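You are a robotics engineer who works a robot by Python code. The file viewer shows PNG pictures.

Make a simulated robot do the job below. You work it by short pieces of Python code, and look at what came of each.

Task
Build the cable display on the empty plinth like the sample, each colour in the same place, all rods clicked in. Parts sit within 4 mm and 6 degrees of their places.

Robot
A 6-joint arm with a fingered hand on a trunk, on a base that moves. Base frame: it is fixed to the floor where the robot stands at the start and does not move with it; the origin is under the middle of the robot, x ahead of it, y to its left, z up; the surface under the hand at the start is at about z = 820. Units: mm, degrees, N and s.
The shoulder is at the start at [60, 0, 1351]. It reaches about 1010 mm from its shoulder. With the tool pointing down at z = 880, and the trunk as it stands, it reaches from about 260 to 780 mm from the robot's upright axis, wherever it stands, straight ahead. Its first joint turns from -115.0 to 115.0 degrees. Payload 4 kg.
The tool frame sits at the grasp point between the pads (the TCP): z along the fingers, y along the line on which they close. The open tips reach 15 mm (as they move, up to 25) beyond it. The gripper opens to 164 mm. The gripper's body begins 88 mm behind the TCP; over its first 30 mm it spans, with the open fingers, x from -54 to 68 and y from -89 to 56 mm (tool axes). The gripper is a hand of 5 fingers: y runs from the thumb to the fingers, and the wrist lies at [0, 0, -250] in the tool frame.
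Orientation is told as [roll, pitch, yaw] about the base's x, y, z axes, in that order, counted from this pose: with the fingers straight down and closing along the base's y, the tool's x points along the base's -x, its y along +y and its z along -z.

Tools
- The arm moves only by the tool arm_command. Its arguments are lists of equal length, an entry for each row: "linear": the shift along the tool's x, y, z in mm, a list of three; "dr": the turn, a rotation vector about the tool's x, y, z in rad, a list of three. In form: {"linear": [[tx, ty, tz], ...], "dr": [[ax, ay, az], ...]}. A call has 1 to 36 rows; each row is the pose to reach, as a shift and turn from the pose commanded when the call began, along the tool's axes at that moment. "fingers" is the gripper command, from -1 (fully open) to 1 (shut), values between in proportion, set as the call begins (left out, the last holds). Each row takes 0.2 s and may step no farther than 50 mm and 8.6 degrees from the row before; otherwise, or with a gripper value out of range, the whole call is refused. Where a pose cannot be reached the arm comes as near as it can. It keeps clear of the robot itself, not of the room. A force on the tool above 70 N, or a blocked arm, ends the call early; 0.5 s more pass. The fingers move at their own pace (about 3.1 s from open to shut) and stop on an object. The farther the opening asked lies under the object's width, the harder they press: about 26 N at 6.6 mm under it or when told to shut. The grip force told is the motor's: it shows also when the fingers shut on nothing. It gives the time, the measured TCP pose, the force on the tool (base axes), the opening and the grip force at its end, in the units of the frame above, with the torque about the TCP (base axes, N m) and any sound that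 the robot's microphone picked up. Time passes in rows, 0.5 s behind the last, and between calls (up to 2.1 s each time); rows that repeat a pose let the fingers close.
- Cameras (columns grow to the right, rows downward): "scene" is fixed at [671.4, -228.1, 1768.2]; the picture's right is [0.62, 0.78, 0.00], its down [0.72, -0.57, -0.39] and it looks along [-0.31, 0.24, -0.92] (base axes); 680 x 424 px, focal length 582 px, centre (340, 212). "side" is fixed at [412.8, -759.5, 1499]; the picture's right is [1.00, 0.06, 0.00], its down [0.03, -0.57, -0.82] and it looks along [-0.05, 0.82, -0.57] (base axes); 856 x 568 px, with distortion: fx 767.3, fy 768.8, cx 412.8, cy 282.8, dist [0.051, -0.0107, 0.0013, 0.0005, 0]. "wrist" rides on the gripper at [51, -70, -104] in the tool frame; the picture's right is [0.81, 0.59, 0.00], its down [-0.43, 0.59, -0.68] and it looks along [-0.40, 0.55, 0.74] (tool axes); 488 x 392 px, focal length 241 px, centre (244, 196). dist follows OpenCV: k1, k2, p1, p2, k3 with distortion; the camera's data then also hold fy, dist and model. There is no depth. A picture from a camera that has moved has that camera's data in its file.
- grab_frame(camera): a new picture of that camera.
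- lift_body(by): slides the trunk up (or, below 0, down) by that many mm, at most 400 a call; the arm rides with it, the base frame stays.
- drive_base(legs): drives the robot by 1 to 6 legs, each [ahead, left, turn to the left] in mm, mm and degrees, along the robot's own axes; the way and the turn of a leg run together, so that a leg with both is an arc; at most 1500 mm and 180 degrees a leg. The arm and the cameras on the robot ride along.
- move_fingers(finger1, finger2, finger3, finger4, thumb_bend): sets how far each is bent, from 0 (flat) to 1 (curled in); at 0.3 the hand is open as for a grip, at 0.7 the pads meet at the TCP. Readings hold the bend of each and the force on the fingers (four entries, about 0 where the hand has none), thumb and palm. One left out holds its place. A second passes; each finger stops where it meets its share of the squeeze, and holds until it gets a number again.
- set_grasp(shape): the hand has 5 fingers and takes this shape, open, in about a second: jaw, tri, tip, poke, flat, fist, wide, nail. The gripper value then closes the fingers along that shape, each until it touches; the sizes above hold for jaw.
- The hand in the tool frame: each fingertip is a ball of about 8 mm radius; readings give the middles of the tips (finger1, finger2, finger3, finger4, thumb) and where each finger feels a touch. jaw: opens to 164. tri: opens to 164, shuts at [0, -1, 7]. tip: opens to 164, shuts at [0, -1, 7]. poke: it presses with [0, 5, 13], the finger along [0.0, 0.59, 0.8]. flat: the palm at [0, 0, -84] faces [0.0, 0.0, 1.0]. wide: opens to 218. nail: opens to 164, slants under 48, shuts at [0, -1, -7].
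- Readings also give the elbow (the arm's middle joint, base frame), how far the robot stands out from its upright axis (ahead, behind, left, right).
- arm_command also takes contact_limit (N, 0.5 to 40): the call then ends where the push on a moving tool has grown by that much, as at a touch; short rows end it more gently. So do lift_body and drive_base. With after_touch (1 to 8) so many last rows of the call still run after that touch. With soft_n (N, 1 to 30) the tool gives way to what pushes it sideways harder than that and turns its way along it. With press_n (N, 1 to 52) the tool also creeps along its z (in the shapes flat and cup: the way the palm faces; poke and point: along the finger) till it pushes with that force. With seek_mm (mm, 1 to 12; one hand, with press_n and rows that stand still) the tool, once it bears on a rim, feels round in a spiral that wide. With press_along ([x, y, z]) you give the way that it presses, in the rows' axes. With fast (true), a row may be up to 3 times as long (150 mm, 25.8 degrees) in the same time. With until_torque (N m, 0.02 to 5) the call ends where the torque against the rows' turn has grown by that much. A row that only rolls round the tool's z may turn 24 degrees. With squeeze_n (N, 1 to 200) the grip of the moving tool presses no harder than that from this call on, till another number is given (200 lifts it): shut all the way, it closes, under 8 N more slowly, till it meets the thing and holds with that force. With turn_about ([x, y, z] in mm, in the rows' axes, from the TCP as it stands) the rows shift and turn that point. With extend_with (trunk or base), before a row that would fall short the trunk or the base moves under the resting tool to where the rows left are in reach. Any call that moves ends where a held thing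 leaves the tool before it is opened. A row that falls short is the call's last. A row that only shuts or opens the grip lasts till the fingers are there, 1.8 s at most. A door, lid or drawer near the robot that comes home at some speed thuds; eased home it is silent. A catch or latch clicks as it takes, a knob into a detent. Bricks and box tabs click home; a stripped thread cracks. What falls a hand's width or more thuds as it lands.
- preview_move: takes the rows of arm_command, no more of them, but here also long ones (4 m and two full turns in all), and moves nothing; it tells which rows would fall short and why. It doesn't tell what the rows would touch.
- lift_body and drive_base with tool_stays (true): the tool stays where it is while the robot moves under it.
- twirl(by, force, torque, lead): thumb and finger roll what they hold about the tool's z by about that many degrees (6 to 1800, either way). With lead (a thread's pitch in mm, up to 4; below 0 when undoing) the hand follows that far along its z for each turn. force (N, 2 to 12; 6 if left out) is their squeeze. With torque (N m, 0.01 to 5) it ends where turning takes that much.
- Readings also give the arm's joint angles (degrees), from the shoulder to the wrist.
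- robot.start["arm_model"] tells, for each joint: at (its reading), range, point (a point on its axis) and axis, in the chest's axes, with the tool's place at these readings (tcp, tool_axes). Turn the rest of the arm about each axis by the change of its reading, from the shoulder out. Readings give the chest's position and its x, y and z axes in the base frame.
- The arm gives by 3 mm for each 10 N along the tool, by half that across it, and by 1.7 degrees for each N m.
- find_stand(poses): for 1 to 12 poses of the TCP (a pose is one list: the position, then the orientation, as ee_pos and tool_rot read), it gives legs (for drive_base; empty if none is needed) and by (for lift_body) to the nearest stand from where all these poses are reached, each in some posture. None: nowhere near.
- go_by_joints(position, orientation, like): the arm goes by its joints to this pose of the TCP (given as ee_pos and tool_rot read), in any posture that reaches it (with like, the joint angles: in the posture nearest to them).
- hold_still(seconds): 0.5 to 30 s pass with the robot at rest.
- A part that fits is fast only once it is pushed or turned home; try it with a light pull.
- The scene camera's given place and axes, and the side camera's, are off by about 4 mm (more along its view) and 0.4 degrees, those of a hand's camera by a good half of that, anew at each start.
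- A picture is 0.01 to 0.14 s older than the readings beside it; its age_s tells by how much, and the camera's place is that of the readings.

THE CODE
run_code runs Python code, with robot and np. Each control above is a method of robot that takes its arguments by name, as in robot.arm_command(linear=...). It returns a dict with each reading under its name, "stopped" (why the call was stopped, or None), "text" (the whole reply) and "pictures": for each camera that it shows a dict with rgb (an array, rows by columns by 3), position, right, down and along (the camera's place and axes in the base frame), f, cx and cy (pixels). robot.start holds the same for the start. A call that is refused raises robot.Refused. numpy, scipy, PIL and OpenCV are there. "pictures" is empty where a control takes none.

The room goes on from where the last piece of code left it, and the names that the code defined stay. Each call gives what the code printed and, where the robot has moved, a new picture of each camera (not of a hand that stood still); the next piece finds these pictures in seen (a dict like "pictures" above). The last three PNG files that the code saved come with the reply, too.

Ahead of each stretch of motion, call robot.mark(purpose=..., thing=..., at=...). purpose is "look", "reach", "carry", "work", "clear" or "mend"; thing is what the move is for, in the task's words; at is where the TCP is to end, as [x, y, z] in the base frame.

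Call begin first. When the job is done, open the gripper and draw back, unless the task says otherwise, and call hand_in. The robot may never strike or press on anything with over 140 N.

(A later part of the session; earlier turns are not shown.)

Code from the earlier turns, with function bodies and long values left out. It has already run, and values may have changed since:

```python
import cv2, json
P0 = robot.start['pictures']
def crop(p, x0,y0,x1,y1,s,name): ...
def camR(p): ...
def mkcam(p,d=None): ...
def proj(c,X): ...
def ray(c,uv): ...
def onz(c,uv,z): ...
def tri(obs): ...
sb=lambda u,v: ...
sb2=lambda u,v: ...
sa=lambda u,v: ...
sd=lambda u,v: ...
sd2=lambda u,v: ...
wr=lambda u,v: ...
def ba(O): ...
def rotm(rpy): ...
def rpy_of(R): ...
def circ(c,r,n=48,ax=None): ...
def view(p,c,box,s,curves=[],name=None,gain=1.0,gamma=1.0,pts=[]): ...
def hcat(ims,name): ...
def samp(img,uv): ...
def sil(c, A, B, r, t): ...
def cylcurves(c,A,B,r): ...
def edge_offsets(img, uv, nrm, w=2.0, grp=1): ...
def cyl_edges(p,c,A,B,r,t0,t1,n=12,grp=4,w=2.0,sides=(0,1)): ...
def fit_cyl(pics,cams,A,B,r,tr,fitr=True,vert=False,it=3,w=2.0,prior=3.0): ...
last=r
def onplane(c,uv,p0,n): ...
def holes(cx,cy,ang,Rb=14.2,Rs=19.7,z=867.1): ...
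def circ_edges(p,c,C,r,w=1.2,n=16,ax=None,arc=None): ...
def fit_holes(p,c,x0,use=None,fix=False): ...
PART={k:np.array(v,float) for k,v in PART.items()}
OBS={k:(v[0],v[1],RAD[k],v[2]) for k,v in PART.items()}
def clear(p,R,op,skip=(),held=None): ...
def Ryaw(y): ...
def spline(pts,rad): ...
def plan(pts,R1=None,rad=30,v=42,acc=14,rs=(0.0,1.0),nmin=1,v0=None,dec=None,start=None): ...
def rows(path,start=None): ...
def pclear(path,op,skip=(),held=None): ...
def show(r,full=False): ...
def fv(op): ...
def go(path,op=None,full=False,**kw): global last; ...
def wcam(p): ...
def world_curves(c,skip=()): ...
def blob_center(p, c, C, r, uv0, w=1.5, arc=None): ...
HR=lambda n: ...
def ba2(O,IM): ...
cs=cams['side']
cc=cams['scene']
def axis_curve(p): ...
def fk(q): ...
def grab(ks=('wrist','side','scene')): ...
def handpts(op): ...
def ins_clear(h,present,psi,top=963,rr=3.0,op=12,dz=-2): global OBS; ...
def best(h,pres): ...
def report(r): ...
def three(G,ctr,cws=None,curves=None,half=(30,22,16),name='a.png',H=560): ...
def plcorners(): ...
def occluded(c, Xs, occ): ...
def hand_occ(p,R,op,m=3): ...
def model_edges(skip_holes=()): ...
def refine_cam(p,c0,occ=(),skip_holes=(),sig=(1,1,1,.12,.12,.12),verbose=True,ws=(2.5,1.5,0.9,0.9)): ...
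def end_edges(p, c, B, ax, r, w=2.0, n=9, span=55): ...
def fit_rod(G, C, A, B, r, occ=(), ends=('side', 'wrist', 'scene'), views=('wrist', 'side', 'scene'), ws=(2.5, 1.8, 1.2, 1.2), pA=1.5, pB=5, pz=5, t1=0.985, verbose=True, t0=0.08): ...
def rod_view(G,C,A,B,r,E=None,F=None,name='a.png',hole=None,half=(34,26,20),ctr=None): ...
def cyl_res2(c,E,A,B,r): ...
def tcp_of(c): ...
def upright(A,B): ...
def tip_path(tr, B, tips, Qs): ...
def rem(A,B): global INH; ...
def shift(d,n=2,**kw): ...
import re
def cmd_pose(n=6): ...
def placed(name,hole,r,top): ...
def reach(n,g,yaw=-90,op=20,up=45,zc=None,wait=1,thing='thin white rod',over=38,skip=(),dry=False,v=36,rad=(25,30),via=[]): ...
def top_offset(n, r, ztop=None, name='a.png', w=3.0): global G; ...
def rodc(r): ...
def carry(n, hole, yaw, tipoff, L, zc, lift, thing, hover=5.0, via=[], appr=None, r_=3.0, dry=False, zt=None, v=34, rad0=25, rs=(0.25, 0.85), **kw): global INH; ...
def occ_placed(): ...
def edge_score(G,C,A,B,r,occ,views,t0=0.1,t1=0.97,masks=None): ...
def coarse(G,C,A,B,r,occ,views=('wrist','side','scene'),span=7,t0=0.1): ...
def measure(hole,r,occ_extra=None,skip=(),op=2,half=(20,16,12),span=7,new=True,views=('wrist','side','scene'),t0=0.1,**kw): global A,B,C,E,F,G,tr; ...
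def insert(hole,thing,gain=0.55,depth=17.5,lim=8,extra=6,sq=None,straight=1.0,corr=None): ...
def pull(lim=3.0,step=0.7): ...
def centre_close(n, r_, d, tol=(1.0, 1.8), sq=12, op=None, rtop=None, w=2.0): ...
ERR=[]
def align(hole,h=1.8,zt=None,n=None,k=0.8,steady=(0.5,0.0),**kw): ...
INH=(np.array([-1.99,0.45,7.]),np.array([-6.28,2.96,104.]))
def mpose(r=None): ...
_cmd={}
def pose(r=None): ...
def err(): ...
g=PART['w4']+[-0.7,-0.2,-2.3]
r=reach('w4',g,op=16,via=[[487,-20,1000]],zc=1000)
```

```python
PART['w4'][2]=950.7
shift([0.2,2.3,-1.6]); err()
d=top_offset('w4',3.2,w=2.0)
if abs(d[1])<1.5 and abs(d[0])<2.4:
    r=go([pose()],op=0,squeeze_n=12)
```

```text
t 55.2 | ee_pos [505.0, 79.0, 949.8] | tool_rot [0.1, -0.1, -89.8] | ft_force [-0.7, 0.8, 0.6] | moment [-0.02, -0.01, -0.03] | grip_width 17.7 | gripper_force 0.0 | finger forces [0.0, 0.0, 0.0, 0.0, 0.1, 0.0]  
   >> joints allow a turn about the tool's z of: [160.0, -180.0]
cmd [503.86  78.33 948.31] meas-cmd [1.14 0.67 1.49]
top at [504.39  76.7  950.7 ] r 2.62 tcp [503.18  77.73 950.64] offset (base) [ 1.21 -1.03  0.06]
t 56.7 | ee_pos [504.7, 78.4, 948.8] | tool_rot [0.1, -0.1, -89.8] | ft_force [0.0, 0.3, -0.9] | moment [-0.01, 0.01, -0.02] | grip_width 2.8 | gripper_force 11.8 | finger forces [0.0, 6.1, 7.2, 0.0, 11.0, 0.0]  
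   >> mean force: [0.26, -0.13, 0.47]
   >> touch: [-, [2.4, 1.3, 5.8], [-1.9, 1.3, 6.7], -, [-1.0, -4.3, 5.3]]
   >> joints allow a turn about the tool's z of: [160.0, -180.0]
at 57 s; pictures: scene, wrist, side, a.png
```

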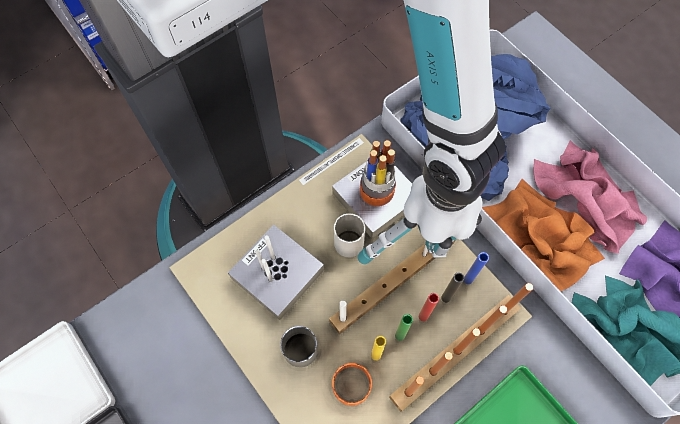

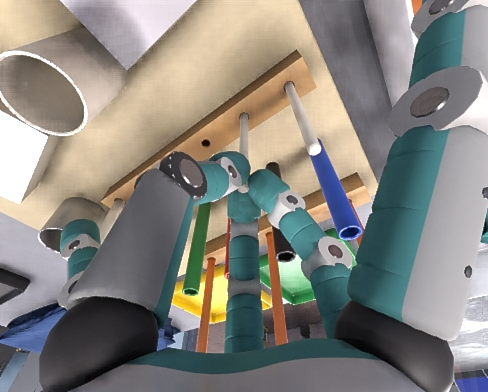

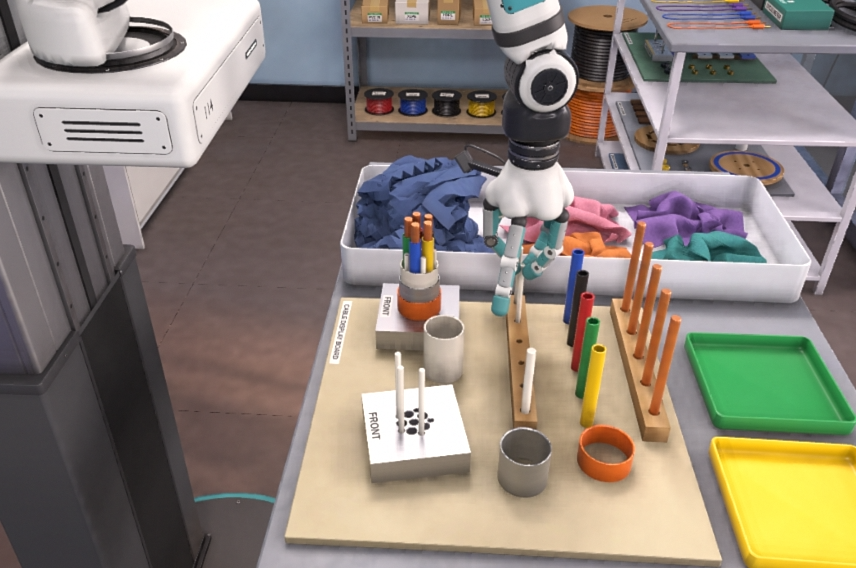

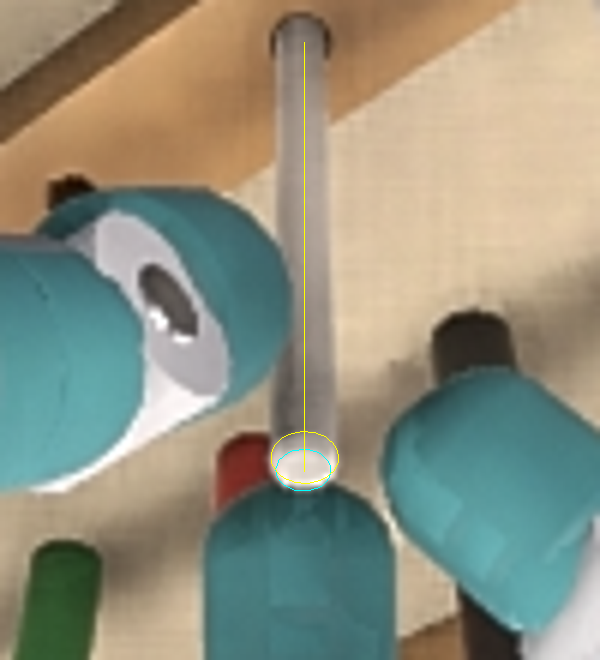

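```python
r=carry('w4','h2',-110,(0.5,-0.5),104.5,1000,58,'thin white rod',via=[[480,-25,1003]],appr=[12,10],rs=(0.3,0.9),rad0=22)
err()
measure('h2',3.0,skip=('h1','h5','h4'))
```

```text
rows 14 clear [(26.1, 'w5'), (63.8, 'w5'), (46.5, 'Rw'), (34.7, 'sample'), (36.7, 'sample'), (19.6, 'w1'), (8.3, 'w1')]
t 60.0 | ee_pos [377.8, -109.5, 977.6] | tool_rot [-0.1, 0.2, -109.8] | ft_force [0.1, -0.5, 0.5] | moment [-0.01, -0.02, 0.0] | grip_width 3.1 | gripper_force 11.6 | finger forces [0.1, 5.9, 7.0, 0.0, 11.0, 0.0]  
   >> touch: [-, [2.4, 1.7, 5.7], [-3.4, 1.9, 6.1], -, [-0.7, -4.0, 6.3]]
   >> joints allow a turn about the tool's z of: [170.0, -170.0]
fk [ 375.13 -109.58  978.61] [19.4, 34.2, 0.0, 136.4, 1.7, 9.5, -1.3] [None, [2.4, 1.7, 5.7], [-3.4, 1.9, 6.1], None, [-0.7, -4.0, 6.3]]
cmd [ 377.21 -109.57  978.05] meas-cmd [ 0.59  0.07 -0.45]
cam fix [ 2.43  1.75 -1.84  0.01 -0.08 -0.05] n 108 med 0.24
coarse [ 377.52 -109.65  969.7 ] [ 378.97 -105.77  872.19]
rod A [ 377.79 -110.12  969.7 ] B [ 378.54 -105.02  872.19] r {'wrist': 2.99, 'side': 3.02, 'scene': 3.03} {'wrist': (37, 0.12), 'side': (21, 0.04), 'scene': (27, 0.06)}
in hand [-1.49 -0.13  7.  ] [  3.23  -0.89 104.52] tcp [ 378.42 -108.79  976.7 ] [  -0.15    0.19 -109.81]
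tip-hole [1.   5.1  2.69] lean [-0.44 -2.99]
at 60 s; pictures: scene, wrist, side, a.png
```

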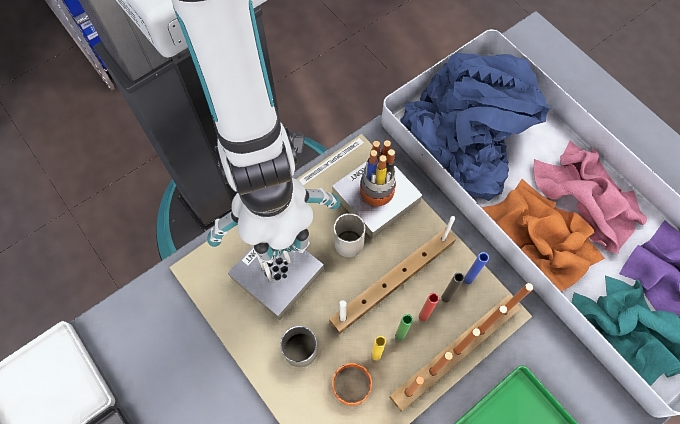

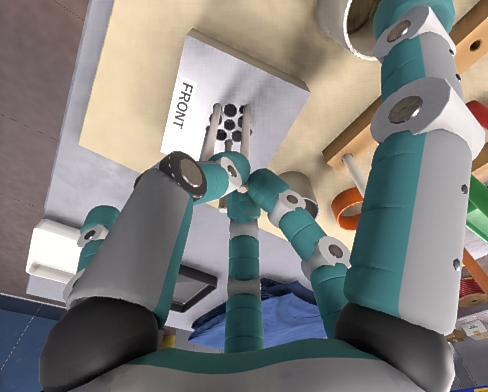

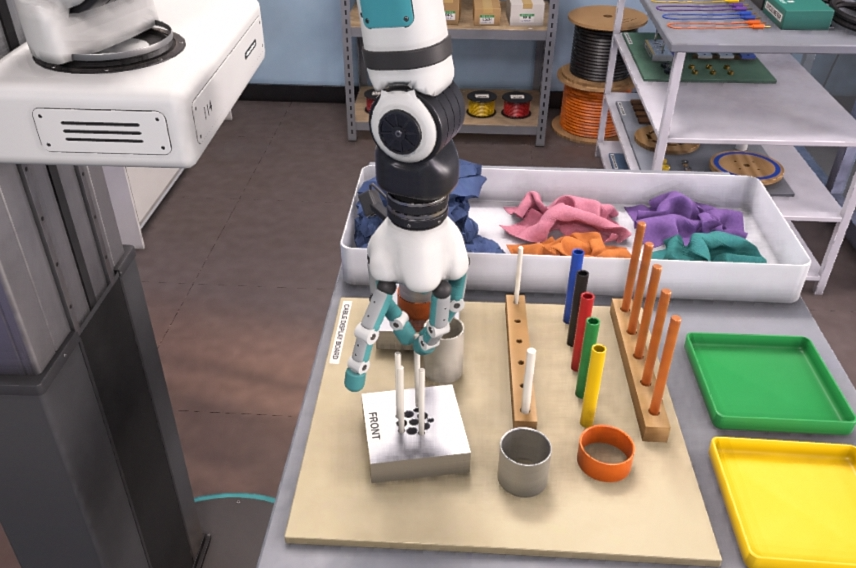

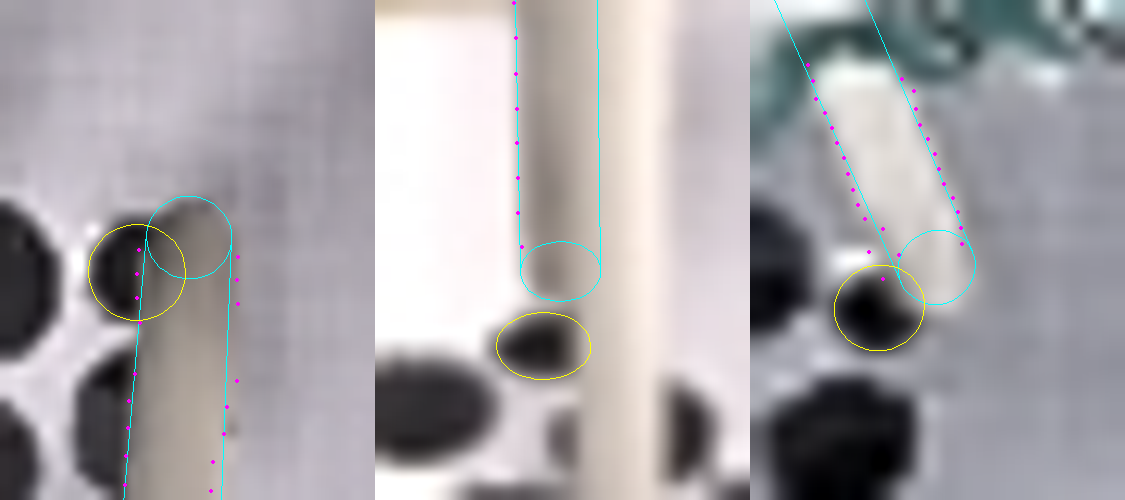

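```python
def recheck(hole,r,skip,**kw):
    global INH
    keep=INH
    measure(hole,r,skip=skip,span=0,pA=0.7,pB=1.0,ws=(0.9,0.8),**kw)
r=shift([-0.9,-4.4,-0.4],n=2); err()
recheck('h2',3.0,('h1','h5','h4'))
```

```text
t 60.8 | ee_pos [375.0, -113.7, 977.6] | tool_rot [0.0, 0.2, -109.8] | ft_force [-0.2, 0.6, 0.3] | moment [-0.05, 0.06, 0.03] | grip_width 3.1 | gripper_force 12.1 | finger forces [0.1, 5.8, 7.0, 0.0, 11.0, 0.0]  
   >> touch: [-, [1.9, 2.2, 6.8], [-3.3, 2.6, 6.4], -, [-1.3, -4.5, 5.8]]
   >> joints allow a turn about the tool's z of: [170.0, -170.0]
cmd [ 376.3  -113.92  977.66] meas-cmd [-1.3   0.22 -0.06]
cam fix [ 1.53  1.75 -2.19  0.   -0.07 -0.06] n 115 med 0.22
rod A [ 376.8  -115.17  969.56] B [ 378.4  -110.42  872.07] r {'wrist': 3.13, 'side': 3.28, 'scene': 3.0} {'wrist': (36, 0.1), 'side': (23, 0.04), 'scene': (25, 0.08)}
in hand [-1.77  0.08  6.99] [  2.63   0.15 104.51] tcp [ 377.32 -113.52  976.56] [  -0.1     0.36 -109.8 ]
tip-hole [ 0.86 -0.3   2.57] lean [-0.94 -2.79]
at 61 s; pictures: scene, wrist, side, a.png
```

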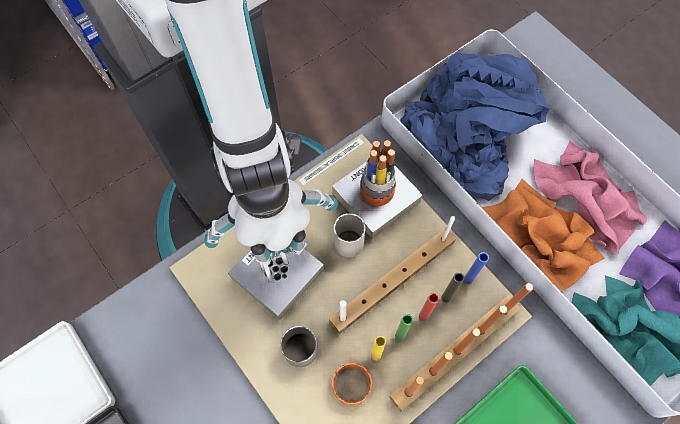

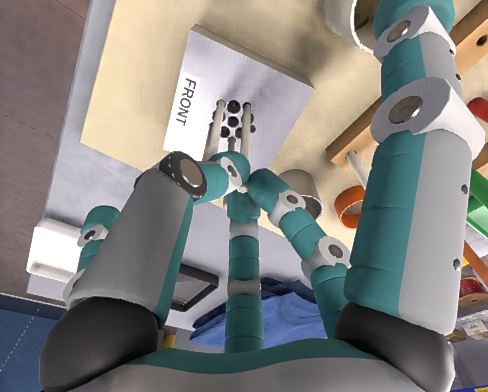

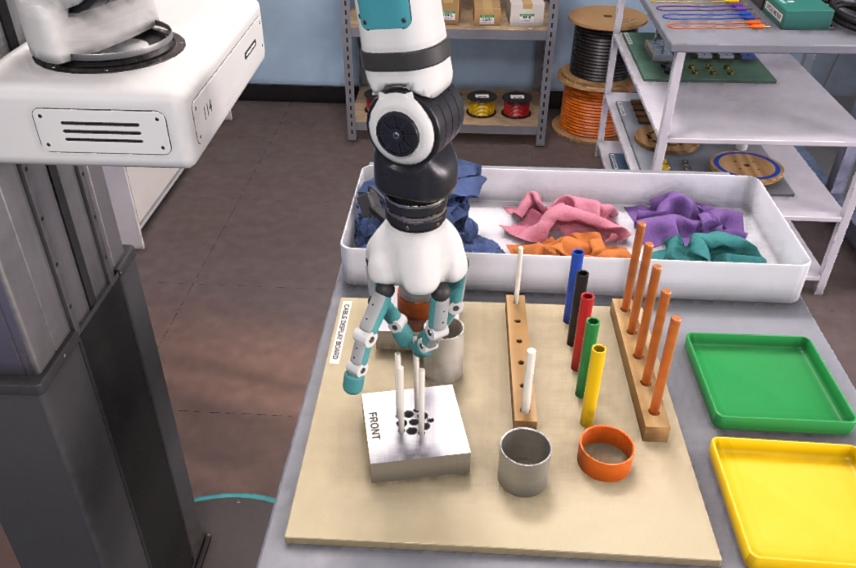

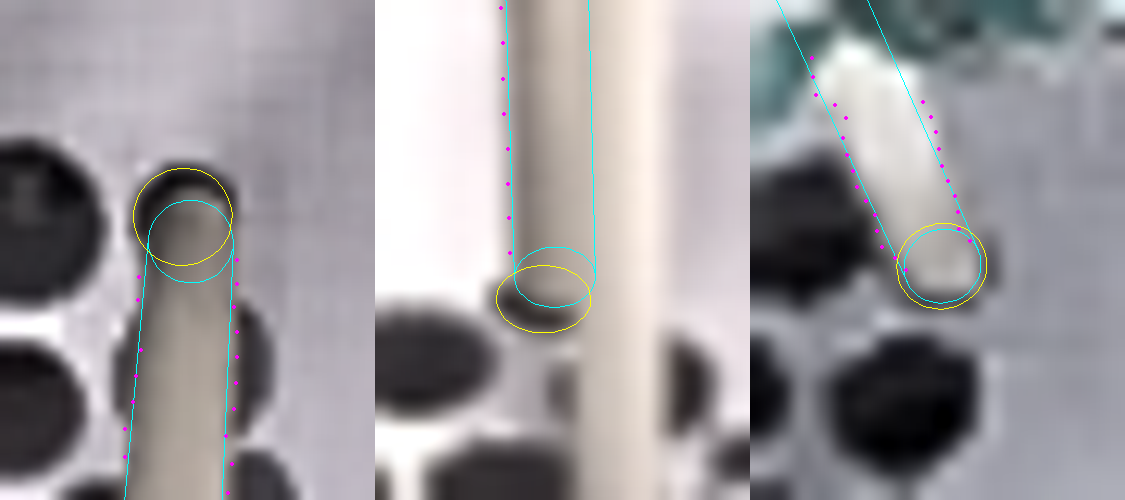

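```python
r=insert('h2','thin white rod',corr=(-0.3,0.1))
if 'snap' in r['text']: r=pull()
```

```text
t 63.3 | ee_pos [377.7, -108.5, 958.1] | tool_rot [0.0, 0.2, -109.8] | ft_force [0.3, -0.9, 2.4] | moment [-0.01, -0.02, 0.01] | grip_width 4.2 | gripper_force 12.0 | finger forces [0.1, 6.4, 7.3, 0.1, 11.9, 0.1] | STOP stopped in row 10: the force on the tool changed by as much as was asked; the commanded pose now lies on the row's line, as far along as the tool got
   >> touch: [-, [2.0, 1.4, 6.0], [-2.2, 2.0, 5.8], -, [-1.1, -4.1, 6.1]]
   >> joints allow a turn about the tool's z of: [170.0, -170.0]
   >> heard: snap
   >> stopped in row 10: the force on the tool changed by as much as was asked; the commanded pose now lies on the row's line, as far along as the tool got
depth 17.0 [None, [2.0, 1.4, 6.0], [-2.2, 2.0, 5.8], None, [-1.1, -4.1, 6.1]]
t 65.0 | ee_pos [377.1, -110.5, 960.2] | tool_rot [0.0, 0.2, -109.8] | ft_force [0.5, -1.3, -2.9] | moment [0.0, -0.04, 0.02] | grip_width 4.1 | gripper_force 11.6 | finger forces [0.0, 5.4, 6.7, 0.1, 9.9, 0.0] | STOP stopped in row 6: the force on the tool changed by as much as was asked; the commanded pose now lies on the row's line, as far along as the tool got
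   >> touch: [-, [1.7, 1.9, 5.6], [-3.2, 2.0, 6.0], -, [-0.7, -3.9, 6.5]]
   >> joints allow a turn about the tool's z of: [170.0, -170.0]
   >> stopped in row 6: the force on the tool changed by as much as was asked; the commanded pose now lies on the row's line, as far along as the tool got
rose 1.68
at 65 s; pictures: scene, wrist, side
```

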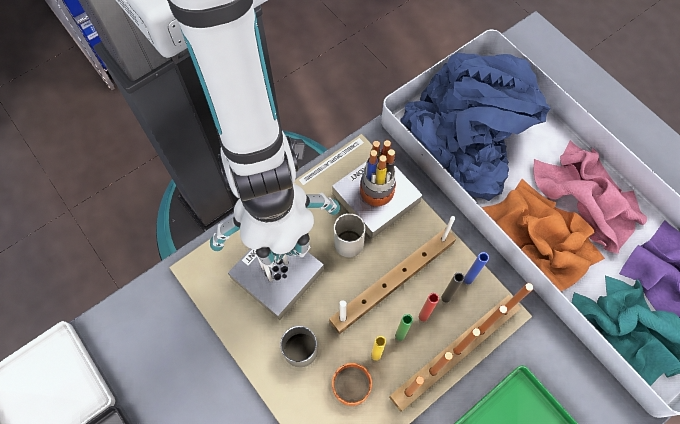

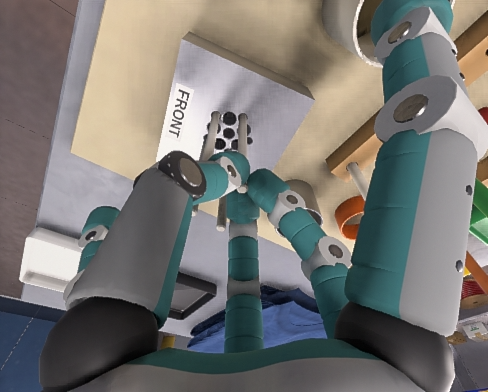

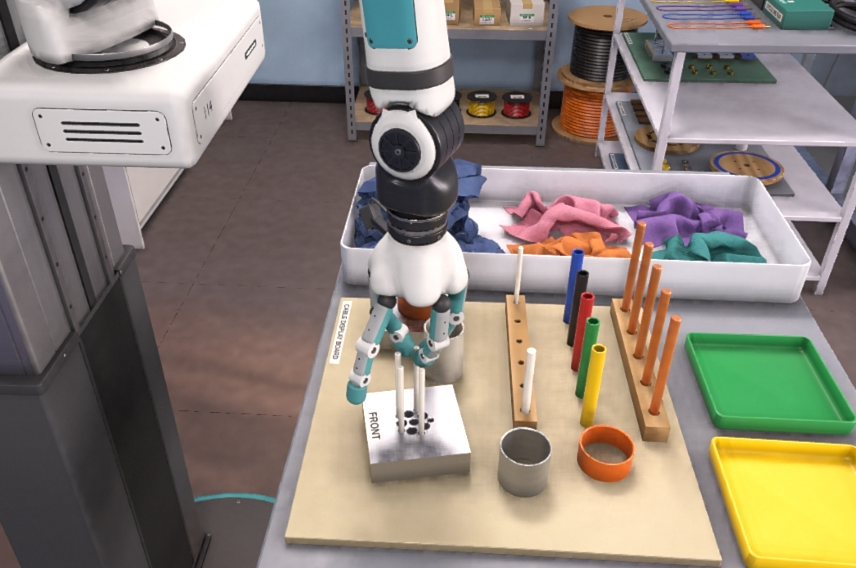

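```python
placed('w4','h2',3,963)
print(tri([(cc,(384.5,101)),(cs,(342,240))]), tri([(cc,(494,31)),(cs,(362,170))]),tri([(cc,(672,412)),(cs,(809,262))]))
cu=[np.array([[x,y,z] for x in (330,900)]) for y,z in ((205,915),)]
g=PART['w5']+[-0.3,0.3,-2]
h=g+handpts(16)[:,:3]@Ryaw(-90).T
f1=g+Ryaw(-90)@np.array([111,-36,-9])
hcat([view(P0['scene'],cc,(370,20,600,300),2.5,cu+[(circ(f1,11),(255,0,0)),(np.array([f1,f1-[0,0,60]]),(255,0,0))]),view(seen['side'],cs,(330,140,620,330),2.5,cu+[(circ(f1,11),(255,0,0)),(np.array([f1,f1-[0,0,60]]),(255,0,0))])],'a.png')
```

```text
[253.07 199.82 904.2 ] [250.07 481.25 877.85] [905.45 175.87 905.41]
at 65 s; pictures: a.png
```

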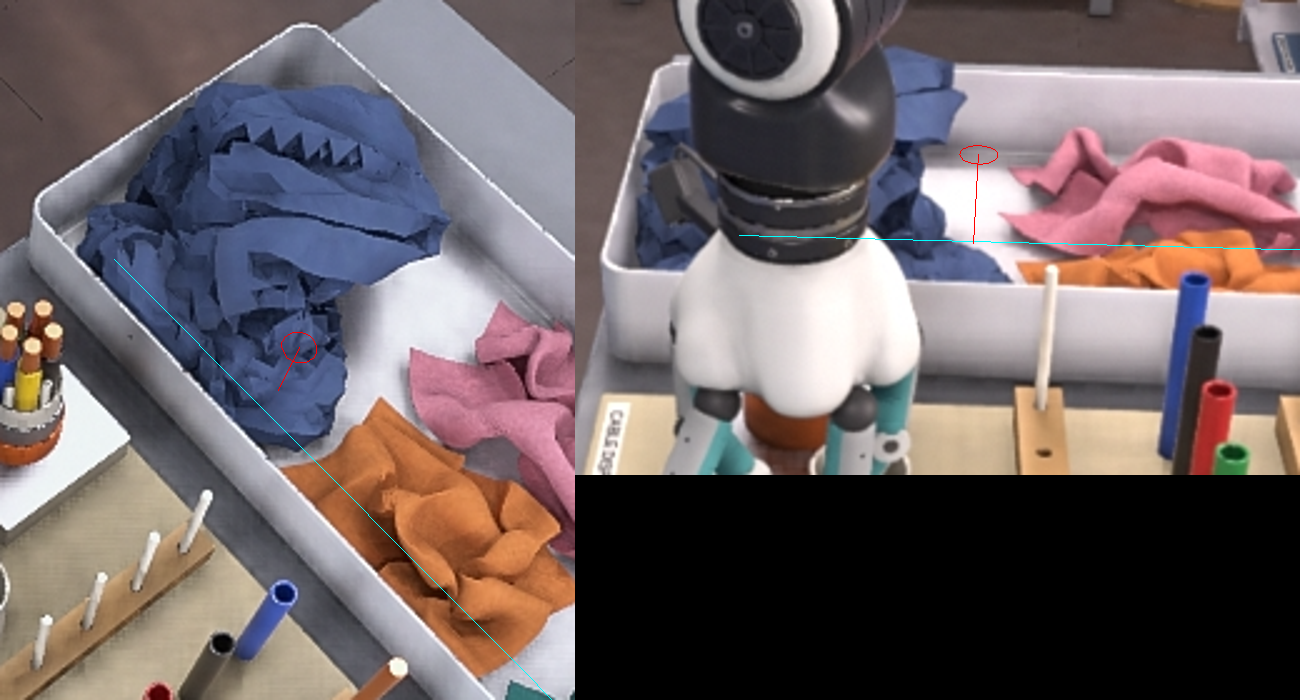

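```python
for i,x in enumerate(np.arange(250,850,30.)): OBS['bin%d'%i]=(x,270,100,912)
g=PART['w5']+[-0.2,0.9,-2.5]
r=reach('w5',g,op=16,via=[[492,-15,1002]],zc=1002); err()
d=top_offset('w5',3.0,ztop=950.7)
```

```text
rows 16 clear [(3.8, 'w4'), (27.4, 'w4'), (34.8, 'w3'), (65.7, 'w4'), (61.1, 'sample'), (53.7, 'blue'), (39.5, 'blue'), (32.5, 'bin5')]
t 69.4 | ee_pos [506.4, 120.2, 947.2] | tool_rot [0.0, -0.3, -90.6] | ft_force [-0.2, -0.3, 0.6] | moment [0.02, 0.0, 0.01] | grip_width 15.9 | gripper_force 0.0 | finger forces [0.0, 0.1, 0.0, 0.0, 0.0, 0.0]  
   >> joints allow a turn about the tool's z of: [150.0, -190.0]
fk [504.24 119.46 949.16] [-15.1, 46.7, 0.0, 113.0, -0.6, 20.2, 16.2] None
cmd [505.47 120.07 948.41] meas-cmd [ 0.93  0.13 -1.21]
top at [504.82 119.55 950.7 ] r 3.36 tcp [506.25 118.91 948.34] offset (base) [-1.44  0.63  2.36]
at 69 s; pictures: scene, wrist, side, a.png
```

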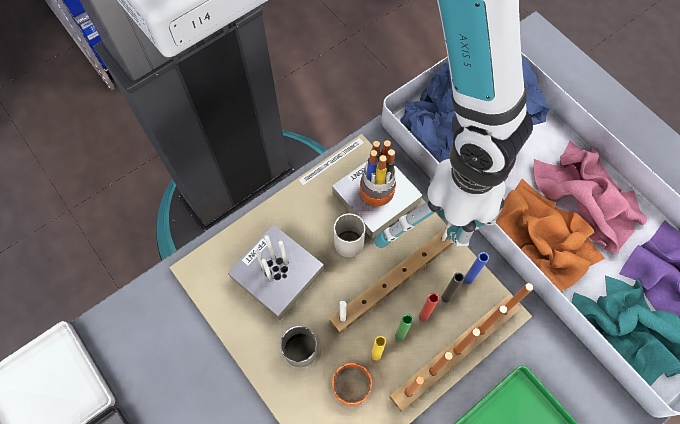

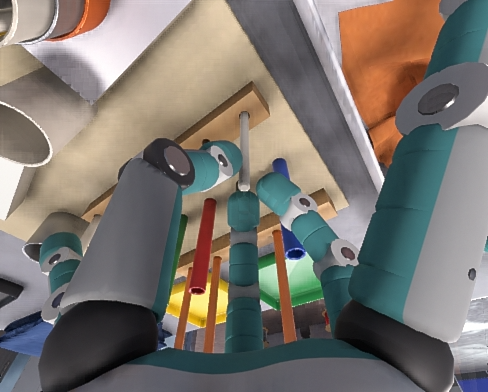

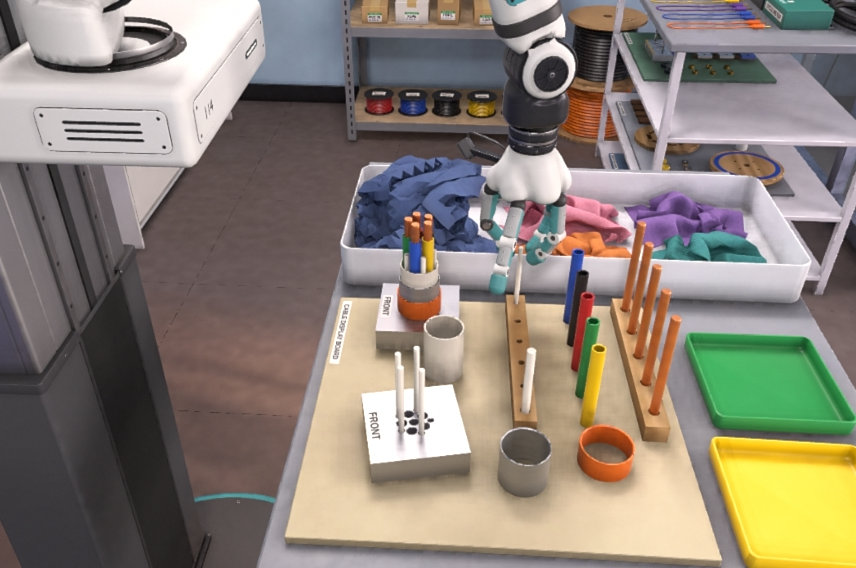

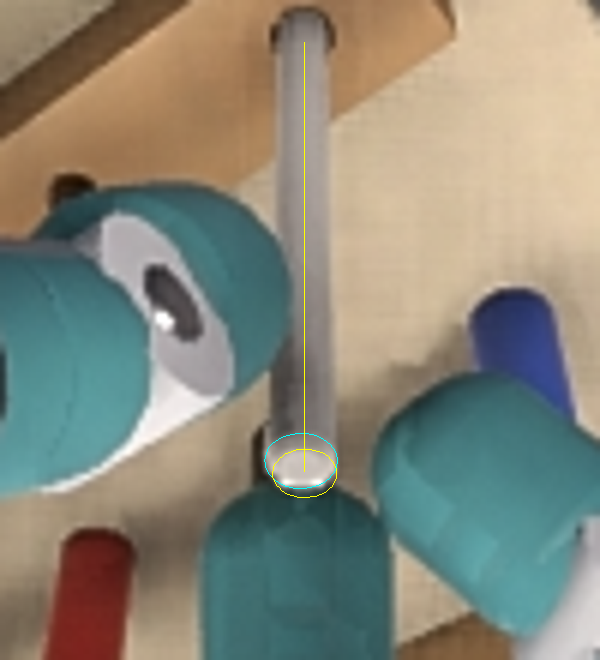

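```python
r=go([pose()],op=0,squeeze_n=12)
r=carry('w5','h3',-80,(-0.3,0.2),104.0,1000,58,'thin white rod',via=[[478,-35,1003]],appr=[14,6],rs=(0.3,0.9),rad0=22)
err()
measure('h3',3.0,skip=('h1','h5','h4','h2'))
```

```text
t 70.5 | ee_pos [506.5, 120.2, 947.3] | tool_rot [0.0, -0.3, -90.6] | ft_force [0.4, 0.2, -0.2] | moment [0.0, 0.0, 0.04] | grip_width 0.0 | gripper_force 8.5 | finger forces [0.0, 6.3, 4.4, 0.1, 8.7, 0.1]  
   >> mean force: [-0.08, -0.01, 0.37]
   >> touch: [-, [3.2, 2.9, 7.4], [-1.1, 2.0, 6.7], -, [1.3, -3.3, 7.5]]
   >> joints allow a turn about the tool's z of: [150.0, -190.0]
rows 15 clear [(33.4, 'mat'), (63.0, 'sample'), (57.5, 'sample'), (23.4, 'sample'), (39.4, 'sample'), (24.3, 'w4'), (10.7, 'w4')]
t 74.0 | ee_pos [397.0, -128.8, 976.6] | tool_rot [-0.1, 0.3, -79.9] | ft_force [0.1, -0.1, 0.4] | moment [0.01, 0.03, 0.0] | grip_width 0.4 | gripper_force 12.3 | finger forces [0.1, 8.2, 5.5, 0.1, 11.6, 0.0]  
   >> touch: [-, [2.7, 3.3, 6.5], [-2.0, 2.9, 6.7], -, [1.5, -2.4, 6.3]]
   >> joints allow a turn about the tool's z of: [200.0, -140.0]
fk [ 393.17 -127.01  978.48] [21.0, 35.5, 0.0, 132.5, 0.8, 12.3, -31.9] [None, [2.7, 3.3, 6.5], [-2.0, 2.9, 6.7], None, [1.5, -2.4, 6.3]]
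cmd [ 396.11 -126.98  976.95] meas-cmd [ 0.89 -1.82 -0.35]
cam fix [ 0.41 -0.44 -0.99  0.01 -0.04 -0.15] n 107 med 0.16
coarse [ 396.94 -125.19  970.61] [ 397.19 -130.5   873.61]
rod A [ 397.72 -124.88  970.61] B [ 397.34 -130.81  873.61] r {'wrist': 3.05, 'side': 3.0, 'scene': 3.0} {'wrist': (36, 0.07), 'side': (37, 0.07)}
in hand [1.64 1.15 7.  ] [ -4.68  -0.1  103.97] tcp [ 396.9  -126.73  977.6 ] [ -0.1    0.32 -79.92]
tip-hole [ 3.07 -5.31  4.11] lean [0.23 3.5 ]
at 74 s; pictures: scene, wrist, side, a.png
```

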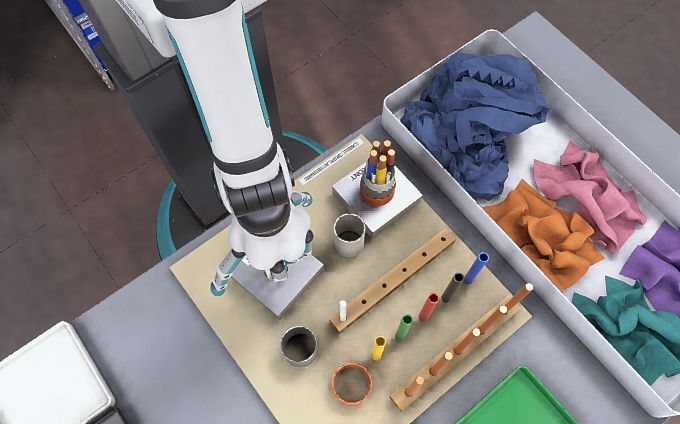

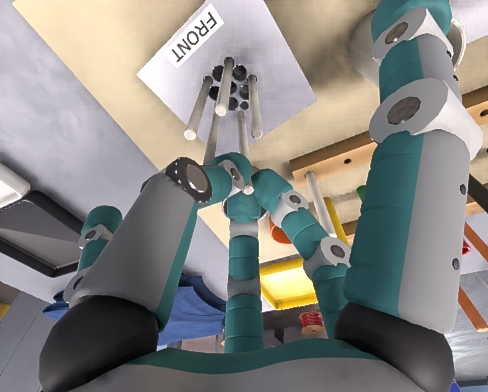

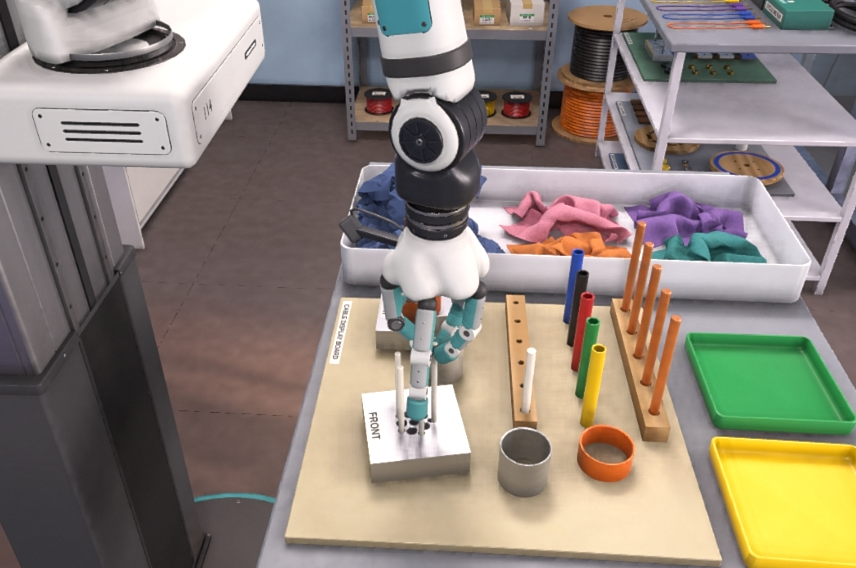

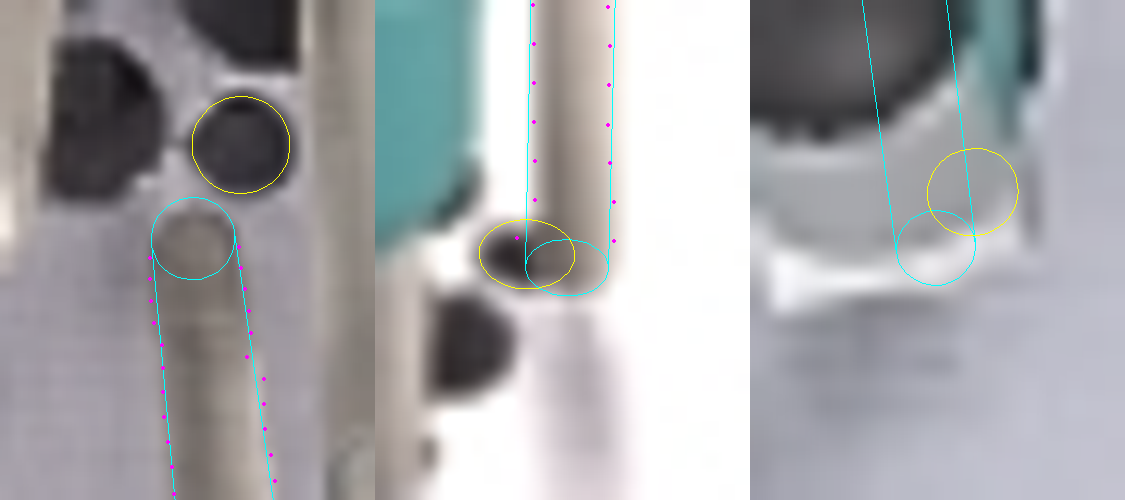

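```python
r=shift([-2.8,4.6,-1.8],n=2); err()
recheck('h3',3.0,('h1','h5','h4','h2'))
```

```text
t 74.8 | ee_pos [394.1, -122.1, 976.9] | tool_rot [-0.2, 0.1, -79.8] | ft_force [0.7, 0.6, -0.6] | moment [0.06, 0.02, 0.02] | grip_width 0.4 | gripper_force 12.6 | finger forces [0.0, 8.3, 5.7, 0.0, 11.5, 0.0]  
   >> touch: [-, [3.3, 2.7, 6.9], [-0.8, 2.6, 6.3], -, [1.4, -2.2, 6.7]]
   >> joints allow a turn about the tool's z of: [200.0, -140.0]
cmd [ 393.41 -122.54  975.29] meas-cmd [0.69 0.44 1.61]
cam fix [ 0.37  0.68  0.03  0.02 -0.12 -0.08] n 108 med 0.15
rod A [ 394.9  -119.75  969.37] B [ 395.18 -124.73  872.38] r {'wrist': 3.01, 'side': 3.09, 'scene': 3.0} {'wrist': (15, 0.06), 'side': (39, 0.05)}
in hand [0.63 1.09 7.  ] [ -4.66   0.47 103.97] tcp [ 393.95 -120.58  976.37] [  0.01   0.2  -79.84]
tip-hole [0.91 0.77 2.88] lean [-0.16  2.94]
at 75 s; pictures: scene, wrist, side, a.png
```

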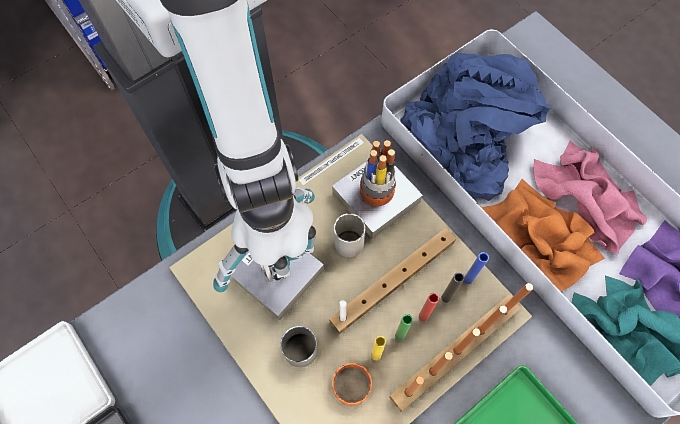

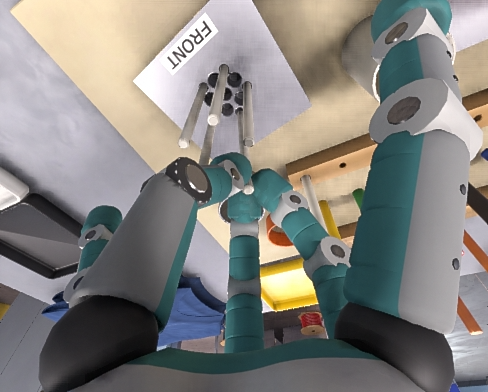

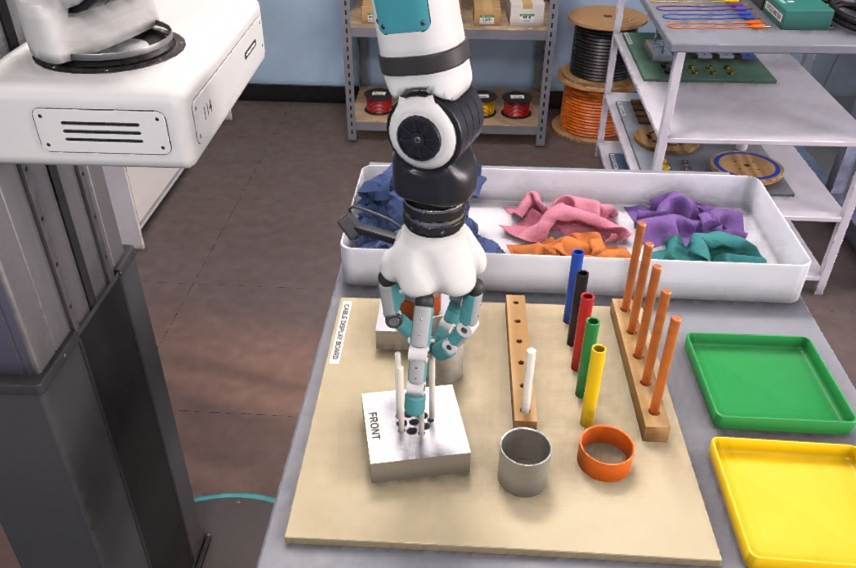

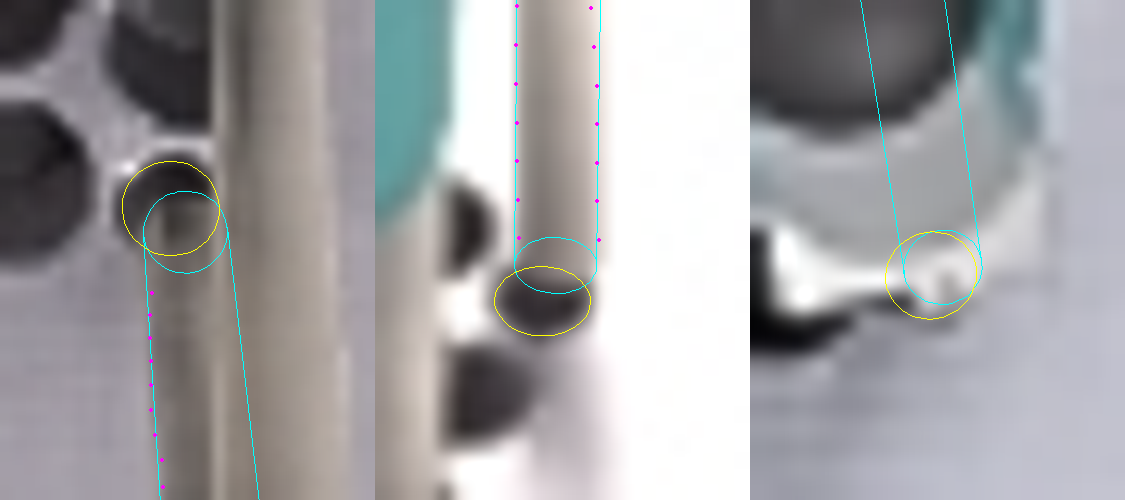

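```python
r=insert('h3','thin white rod',corr=(-0.7,-0.4))
if 'snap' in r['text']: r=pull()
```

```text
t 77.3 | ee_pos [393.8, -128.1, 956.9] | tool_rot [-0.3, 0.2, -79.9] | ft_force [-1.1, 0.9, 2.5] | moment [0.05, -0.02, -0.01] | grip_width 0.2 | gripper_force 12.1 | finger forces [0.1, 9.5, 5.5, 0.0, 12.9, 0.0] | STOP stopped in row 10: the force on the tool changed by as much as was asked; the commanded pose now lies on the row's line, as far along as the tool got
   >> touch: [-, [4.0, 2.6, 7.0], [-1.8, 3.2, 7.0], -, [0.7, -1.9, 7.7]]
   >> joints allow a turn about the tool's z of: [210.0, -140.0]
   >> heard: snap
   >> stopped in row 10: the force on the tool changed by as much as was asked; the commanded pose now lies on the row's line, as far along as the tool got
depth 15.5 [None, [4.0, 2.6, 7.0], [-1.8, 3.2, 7.0], None, [0.7, -1.9, 7.7]]
t 79.2 | ee_pos [392.8, -129.2, 958.6] | tool_rot [-0.3, 0.3, -79.7] | ft_force [-0.4, 1.5, -2.7] | moment [0.03, 0.01, -0.03] | grip_width 0.1 | gripper_force 11.8 | finger forces [0.1, 9.5, 4.8, 0.1, 11.7, 0.0] | STOP stopped in row 7: the force on the tool changed by as much as was asked; the commanded pose now lies on the row's line, as far along as the tool got
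   >> touch: [-, [3.2, 3.5, 7.6], [-1.3, 2.6, 7.0], -, [0.8, -1.8, 6.8]]
   >> joints allow a turn about the tool's z of: [210.0, -140.0]
   >> stopped in row 7: the force on the tool changed by as much as was asked; the commanded pose now lies on the row's line, as far along as the tool got
rose 2.83
at 79 s; pictures: scene, wrist, side
```

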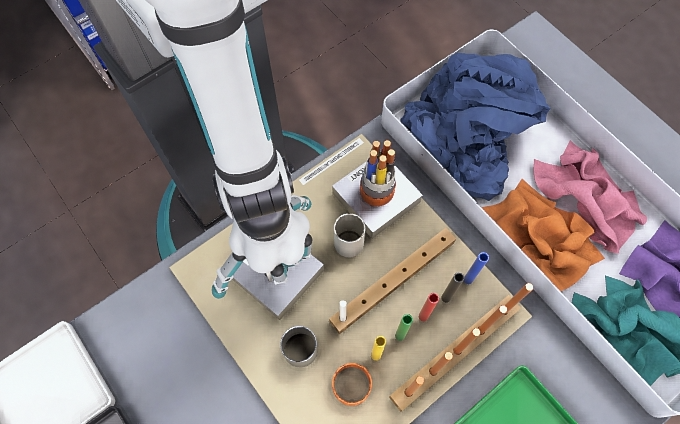

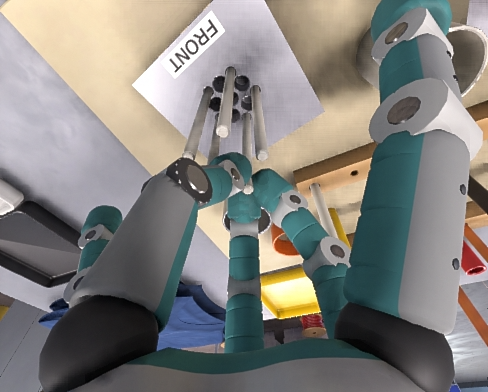

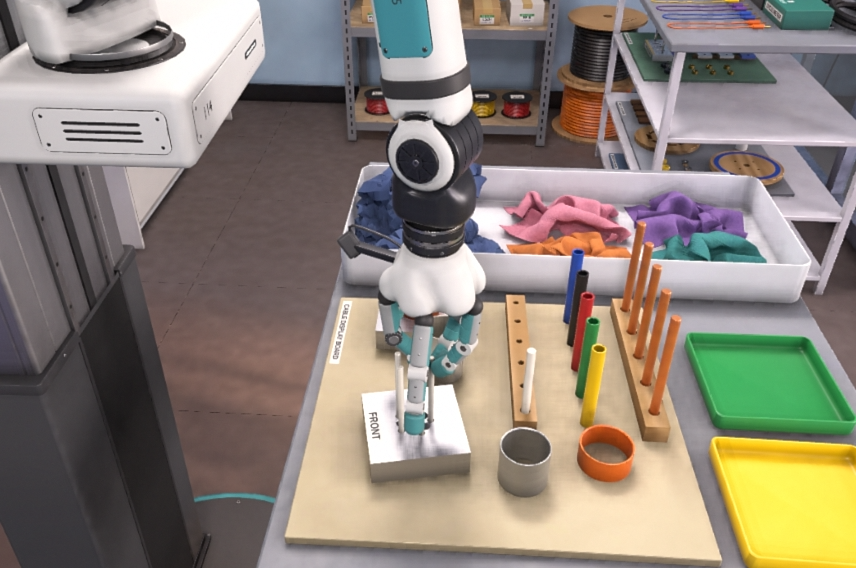

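```python
placed('w5','h3',3,963)
p,R=pose()
robot.mark(purpose="clear",thing="thin white rod",at=(p+[0,0,24]).round(1).tolist())
r=go([(p,R),(p+[0,0.5,7],R),(p+[0,0.5,22],R)],op=12)
g=PART['w0']+[-0.4,0.4,1.0]
p,R=pose()
path=plan([[p[0]+8,p[1]+2,992],[g[0],g[1],992],g],Ryaw(-90),rad=[15,28],v=32,acc=12,dec=5,rs=(0.1,0.8))
print([clear(a,b,22,skip=('w0',)) for a,b in path])
robot.mark(purpose="reach",thing="thick white rod",at=g.round(1).tolist())
r=go(path,op=22); err()
d=top_offset('w0',4.2,ztop=950.7)
```

```text
t 81.1 | ee_pos [392.4, -126.6, 980.6] | tool_rot [-0.2, 0.2, -79.7] | ft_force [0.5, -0.7, -0.7] | moment [-0.06, -0.01, 0.01] | grip_width 11.8 | gripper_force 0.1 | finger forces [0.1, 0.0, 0.1, 0.0, 0.0, 0.0]  
   >> joints allow a turn about the tool's z of: [200.0, -140.0]
[(9.9, 'w5'), (11.2, 'w5'), (25.7, 'w5'), (49.0, 'w5'), (63.5, 'yellow'), (47.6, 'yellow'), (40.4, 'yellow'), (37.0, 'yellow'), (35.6, 'yellow')]
t 83.3 | ee_pos [503.0, -93.6, 954.3] | tool_rot [0.1, 0.1, -90.0] | ft_force [0.3, 0.1, -0.7] | moment [0.01, 0.01, 0.01] | grip_width 22.6 | gripper_force 0.1 | finger forces [0.1, 0.1, 0.0, 0.1, 0.0, 0.1]  
   >> joints allow a turn about the tool's z of: [180.0, -160.0]
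cmd [503.37 -94.01 952.8 ] meas-cmd [-0.37  0.41  1.5 ]
top at [504.22 -94.5  950.7 ] r 4.97 tcp [503.64 -95.04 954.64] offset (base) [ 0.58  0.53 -3.94]
at 83 s; pictures: scene, wrist, side, a.png
```

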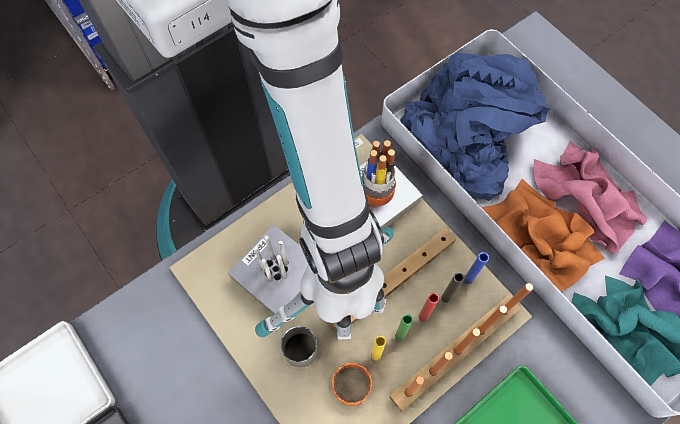

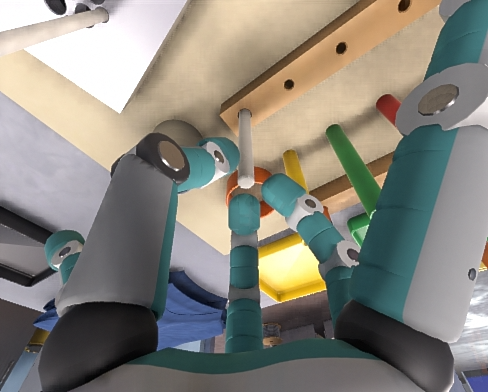

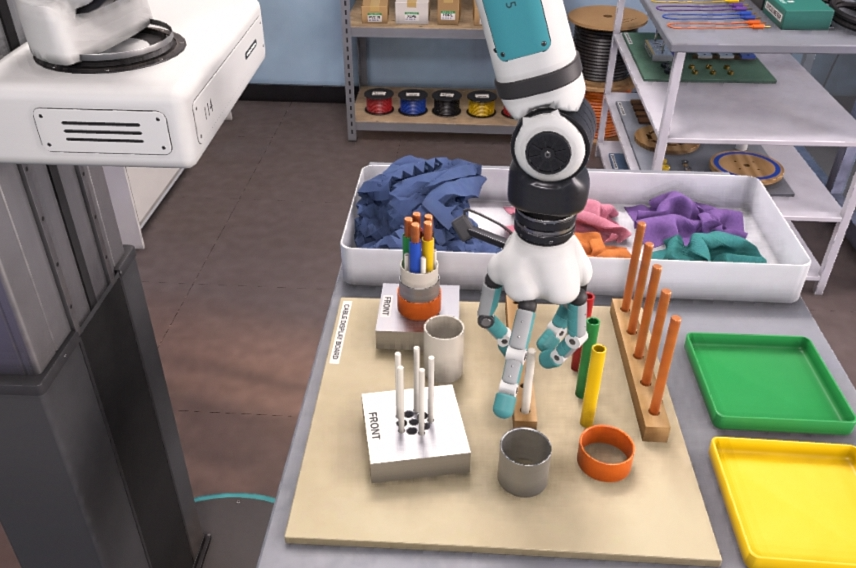

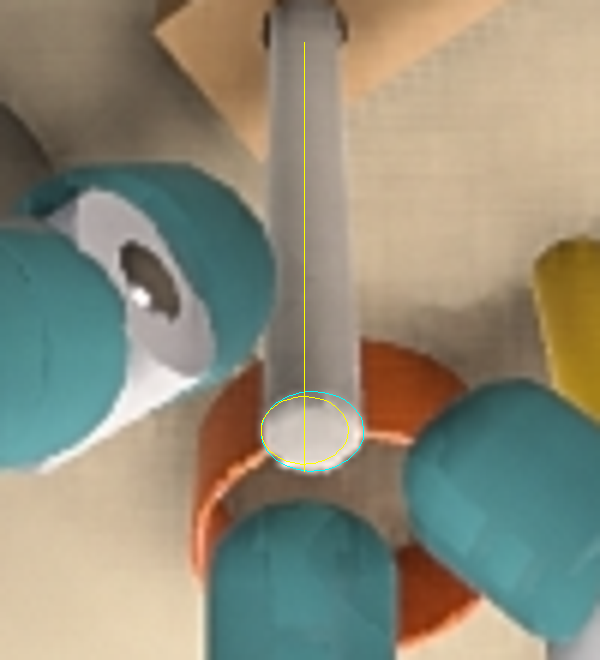

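```python
p,R=pose()
r=go([(p+[0,0,-1.6],R)]*3,op=0,squeeze_n=12); err()
G=grab(('wrist','side')); c=wcam(G['wrist']); t,R_=tcp_of(c); print(t)
u,v=proj(cs,t)
hcat([view(G['wrist'],c,(204,100,284,210),5),view(G['side'],cs,(u-30,v-20,u+30,v+70),6)],'a.png')
```

```text
t 84.4 | ee_pos [502.7, -94.9, 952.1] | tool_rot [0.1, 0.1, -90.0] | ft_force [-0.8, 0.2, -0.2] | moment [0.0, 0.0, -0.01] | grip_width 4.0 | gripper_force 8.7 | finger forces [0.1, 4.3, 3.8, 0.0, 6.3, 0.0]  
   >> mean force: [0.08, -0.13, 0.65]
   >> touch: [-, [3.8, 4.0, 6.5], [-2.1, 3.6, 7.4], -, [0.5, -5.0, 6.3]]
   >> joints allow a turn about the tool's z of: [180.0, -160.0]
cmd [503.1  -93.66 951.21] meas-cmd [-0.4  -1.24  0.89]
[503.69 -97.16 954.46]
at 84 s; pictures: scene, wrist, side, a.png
```

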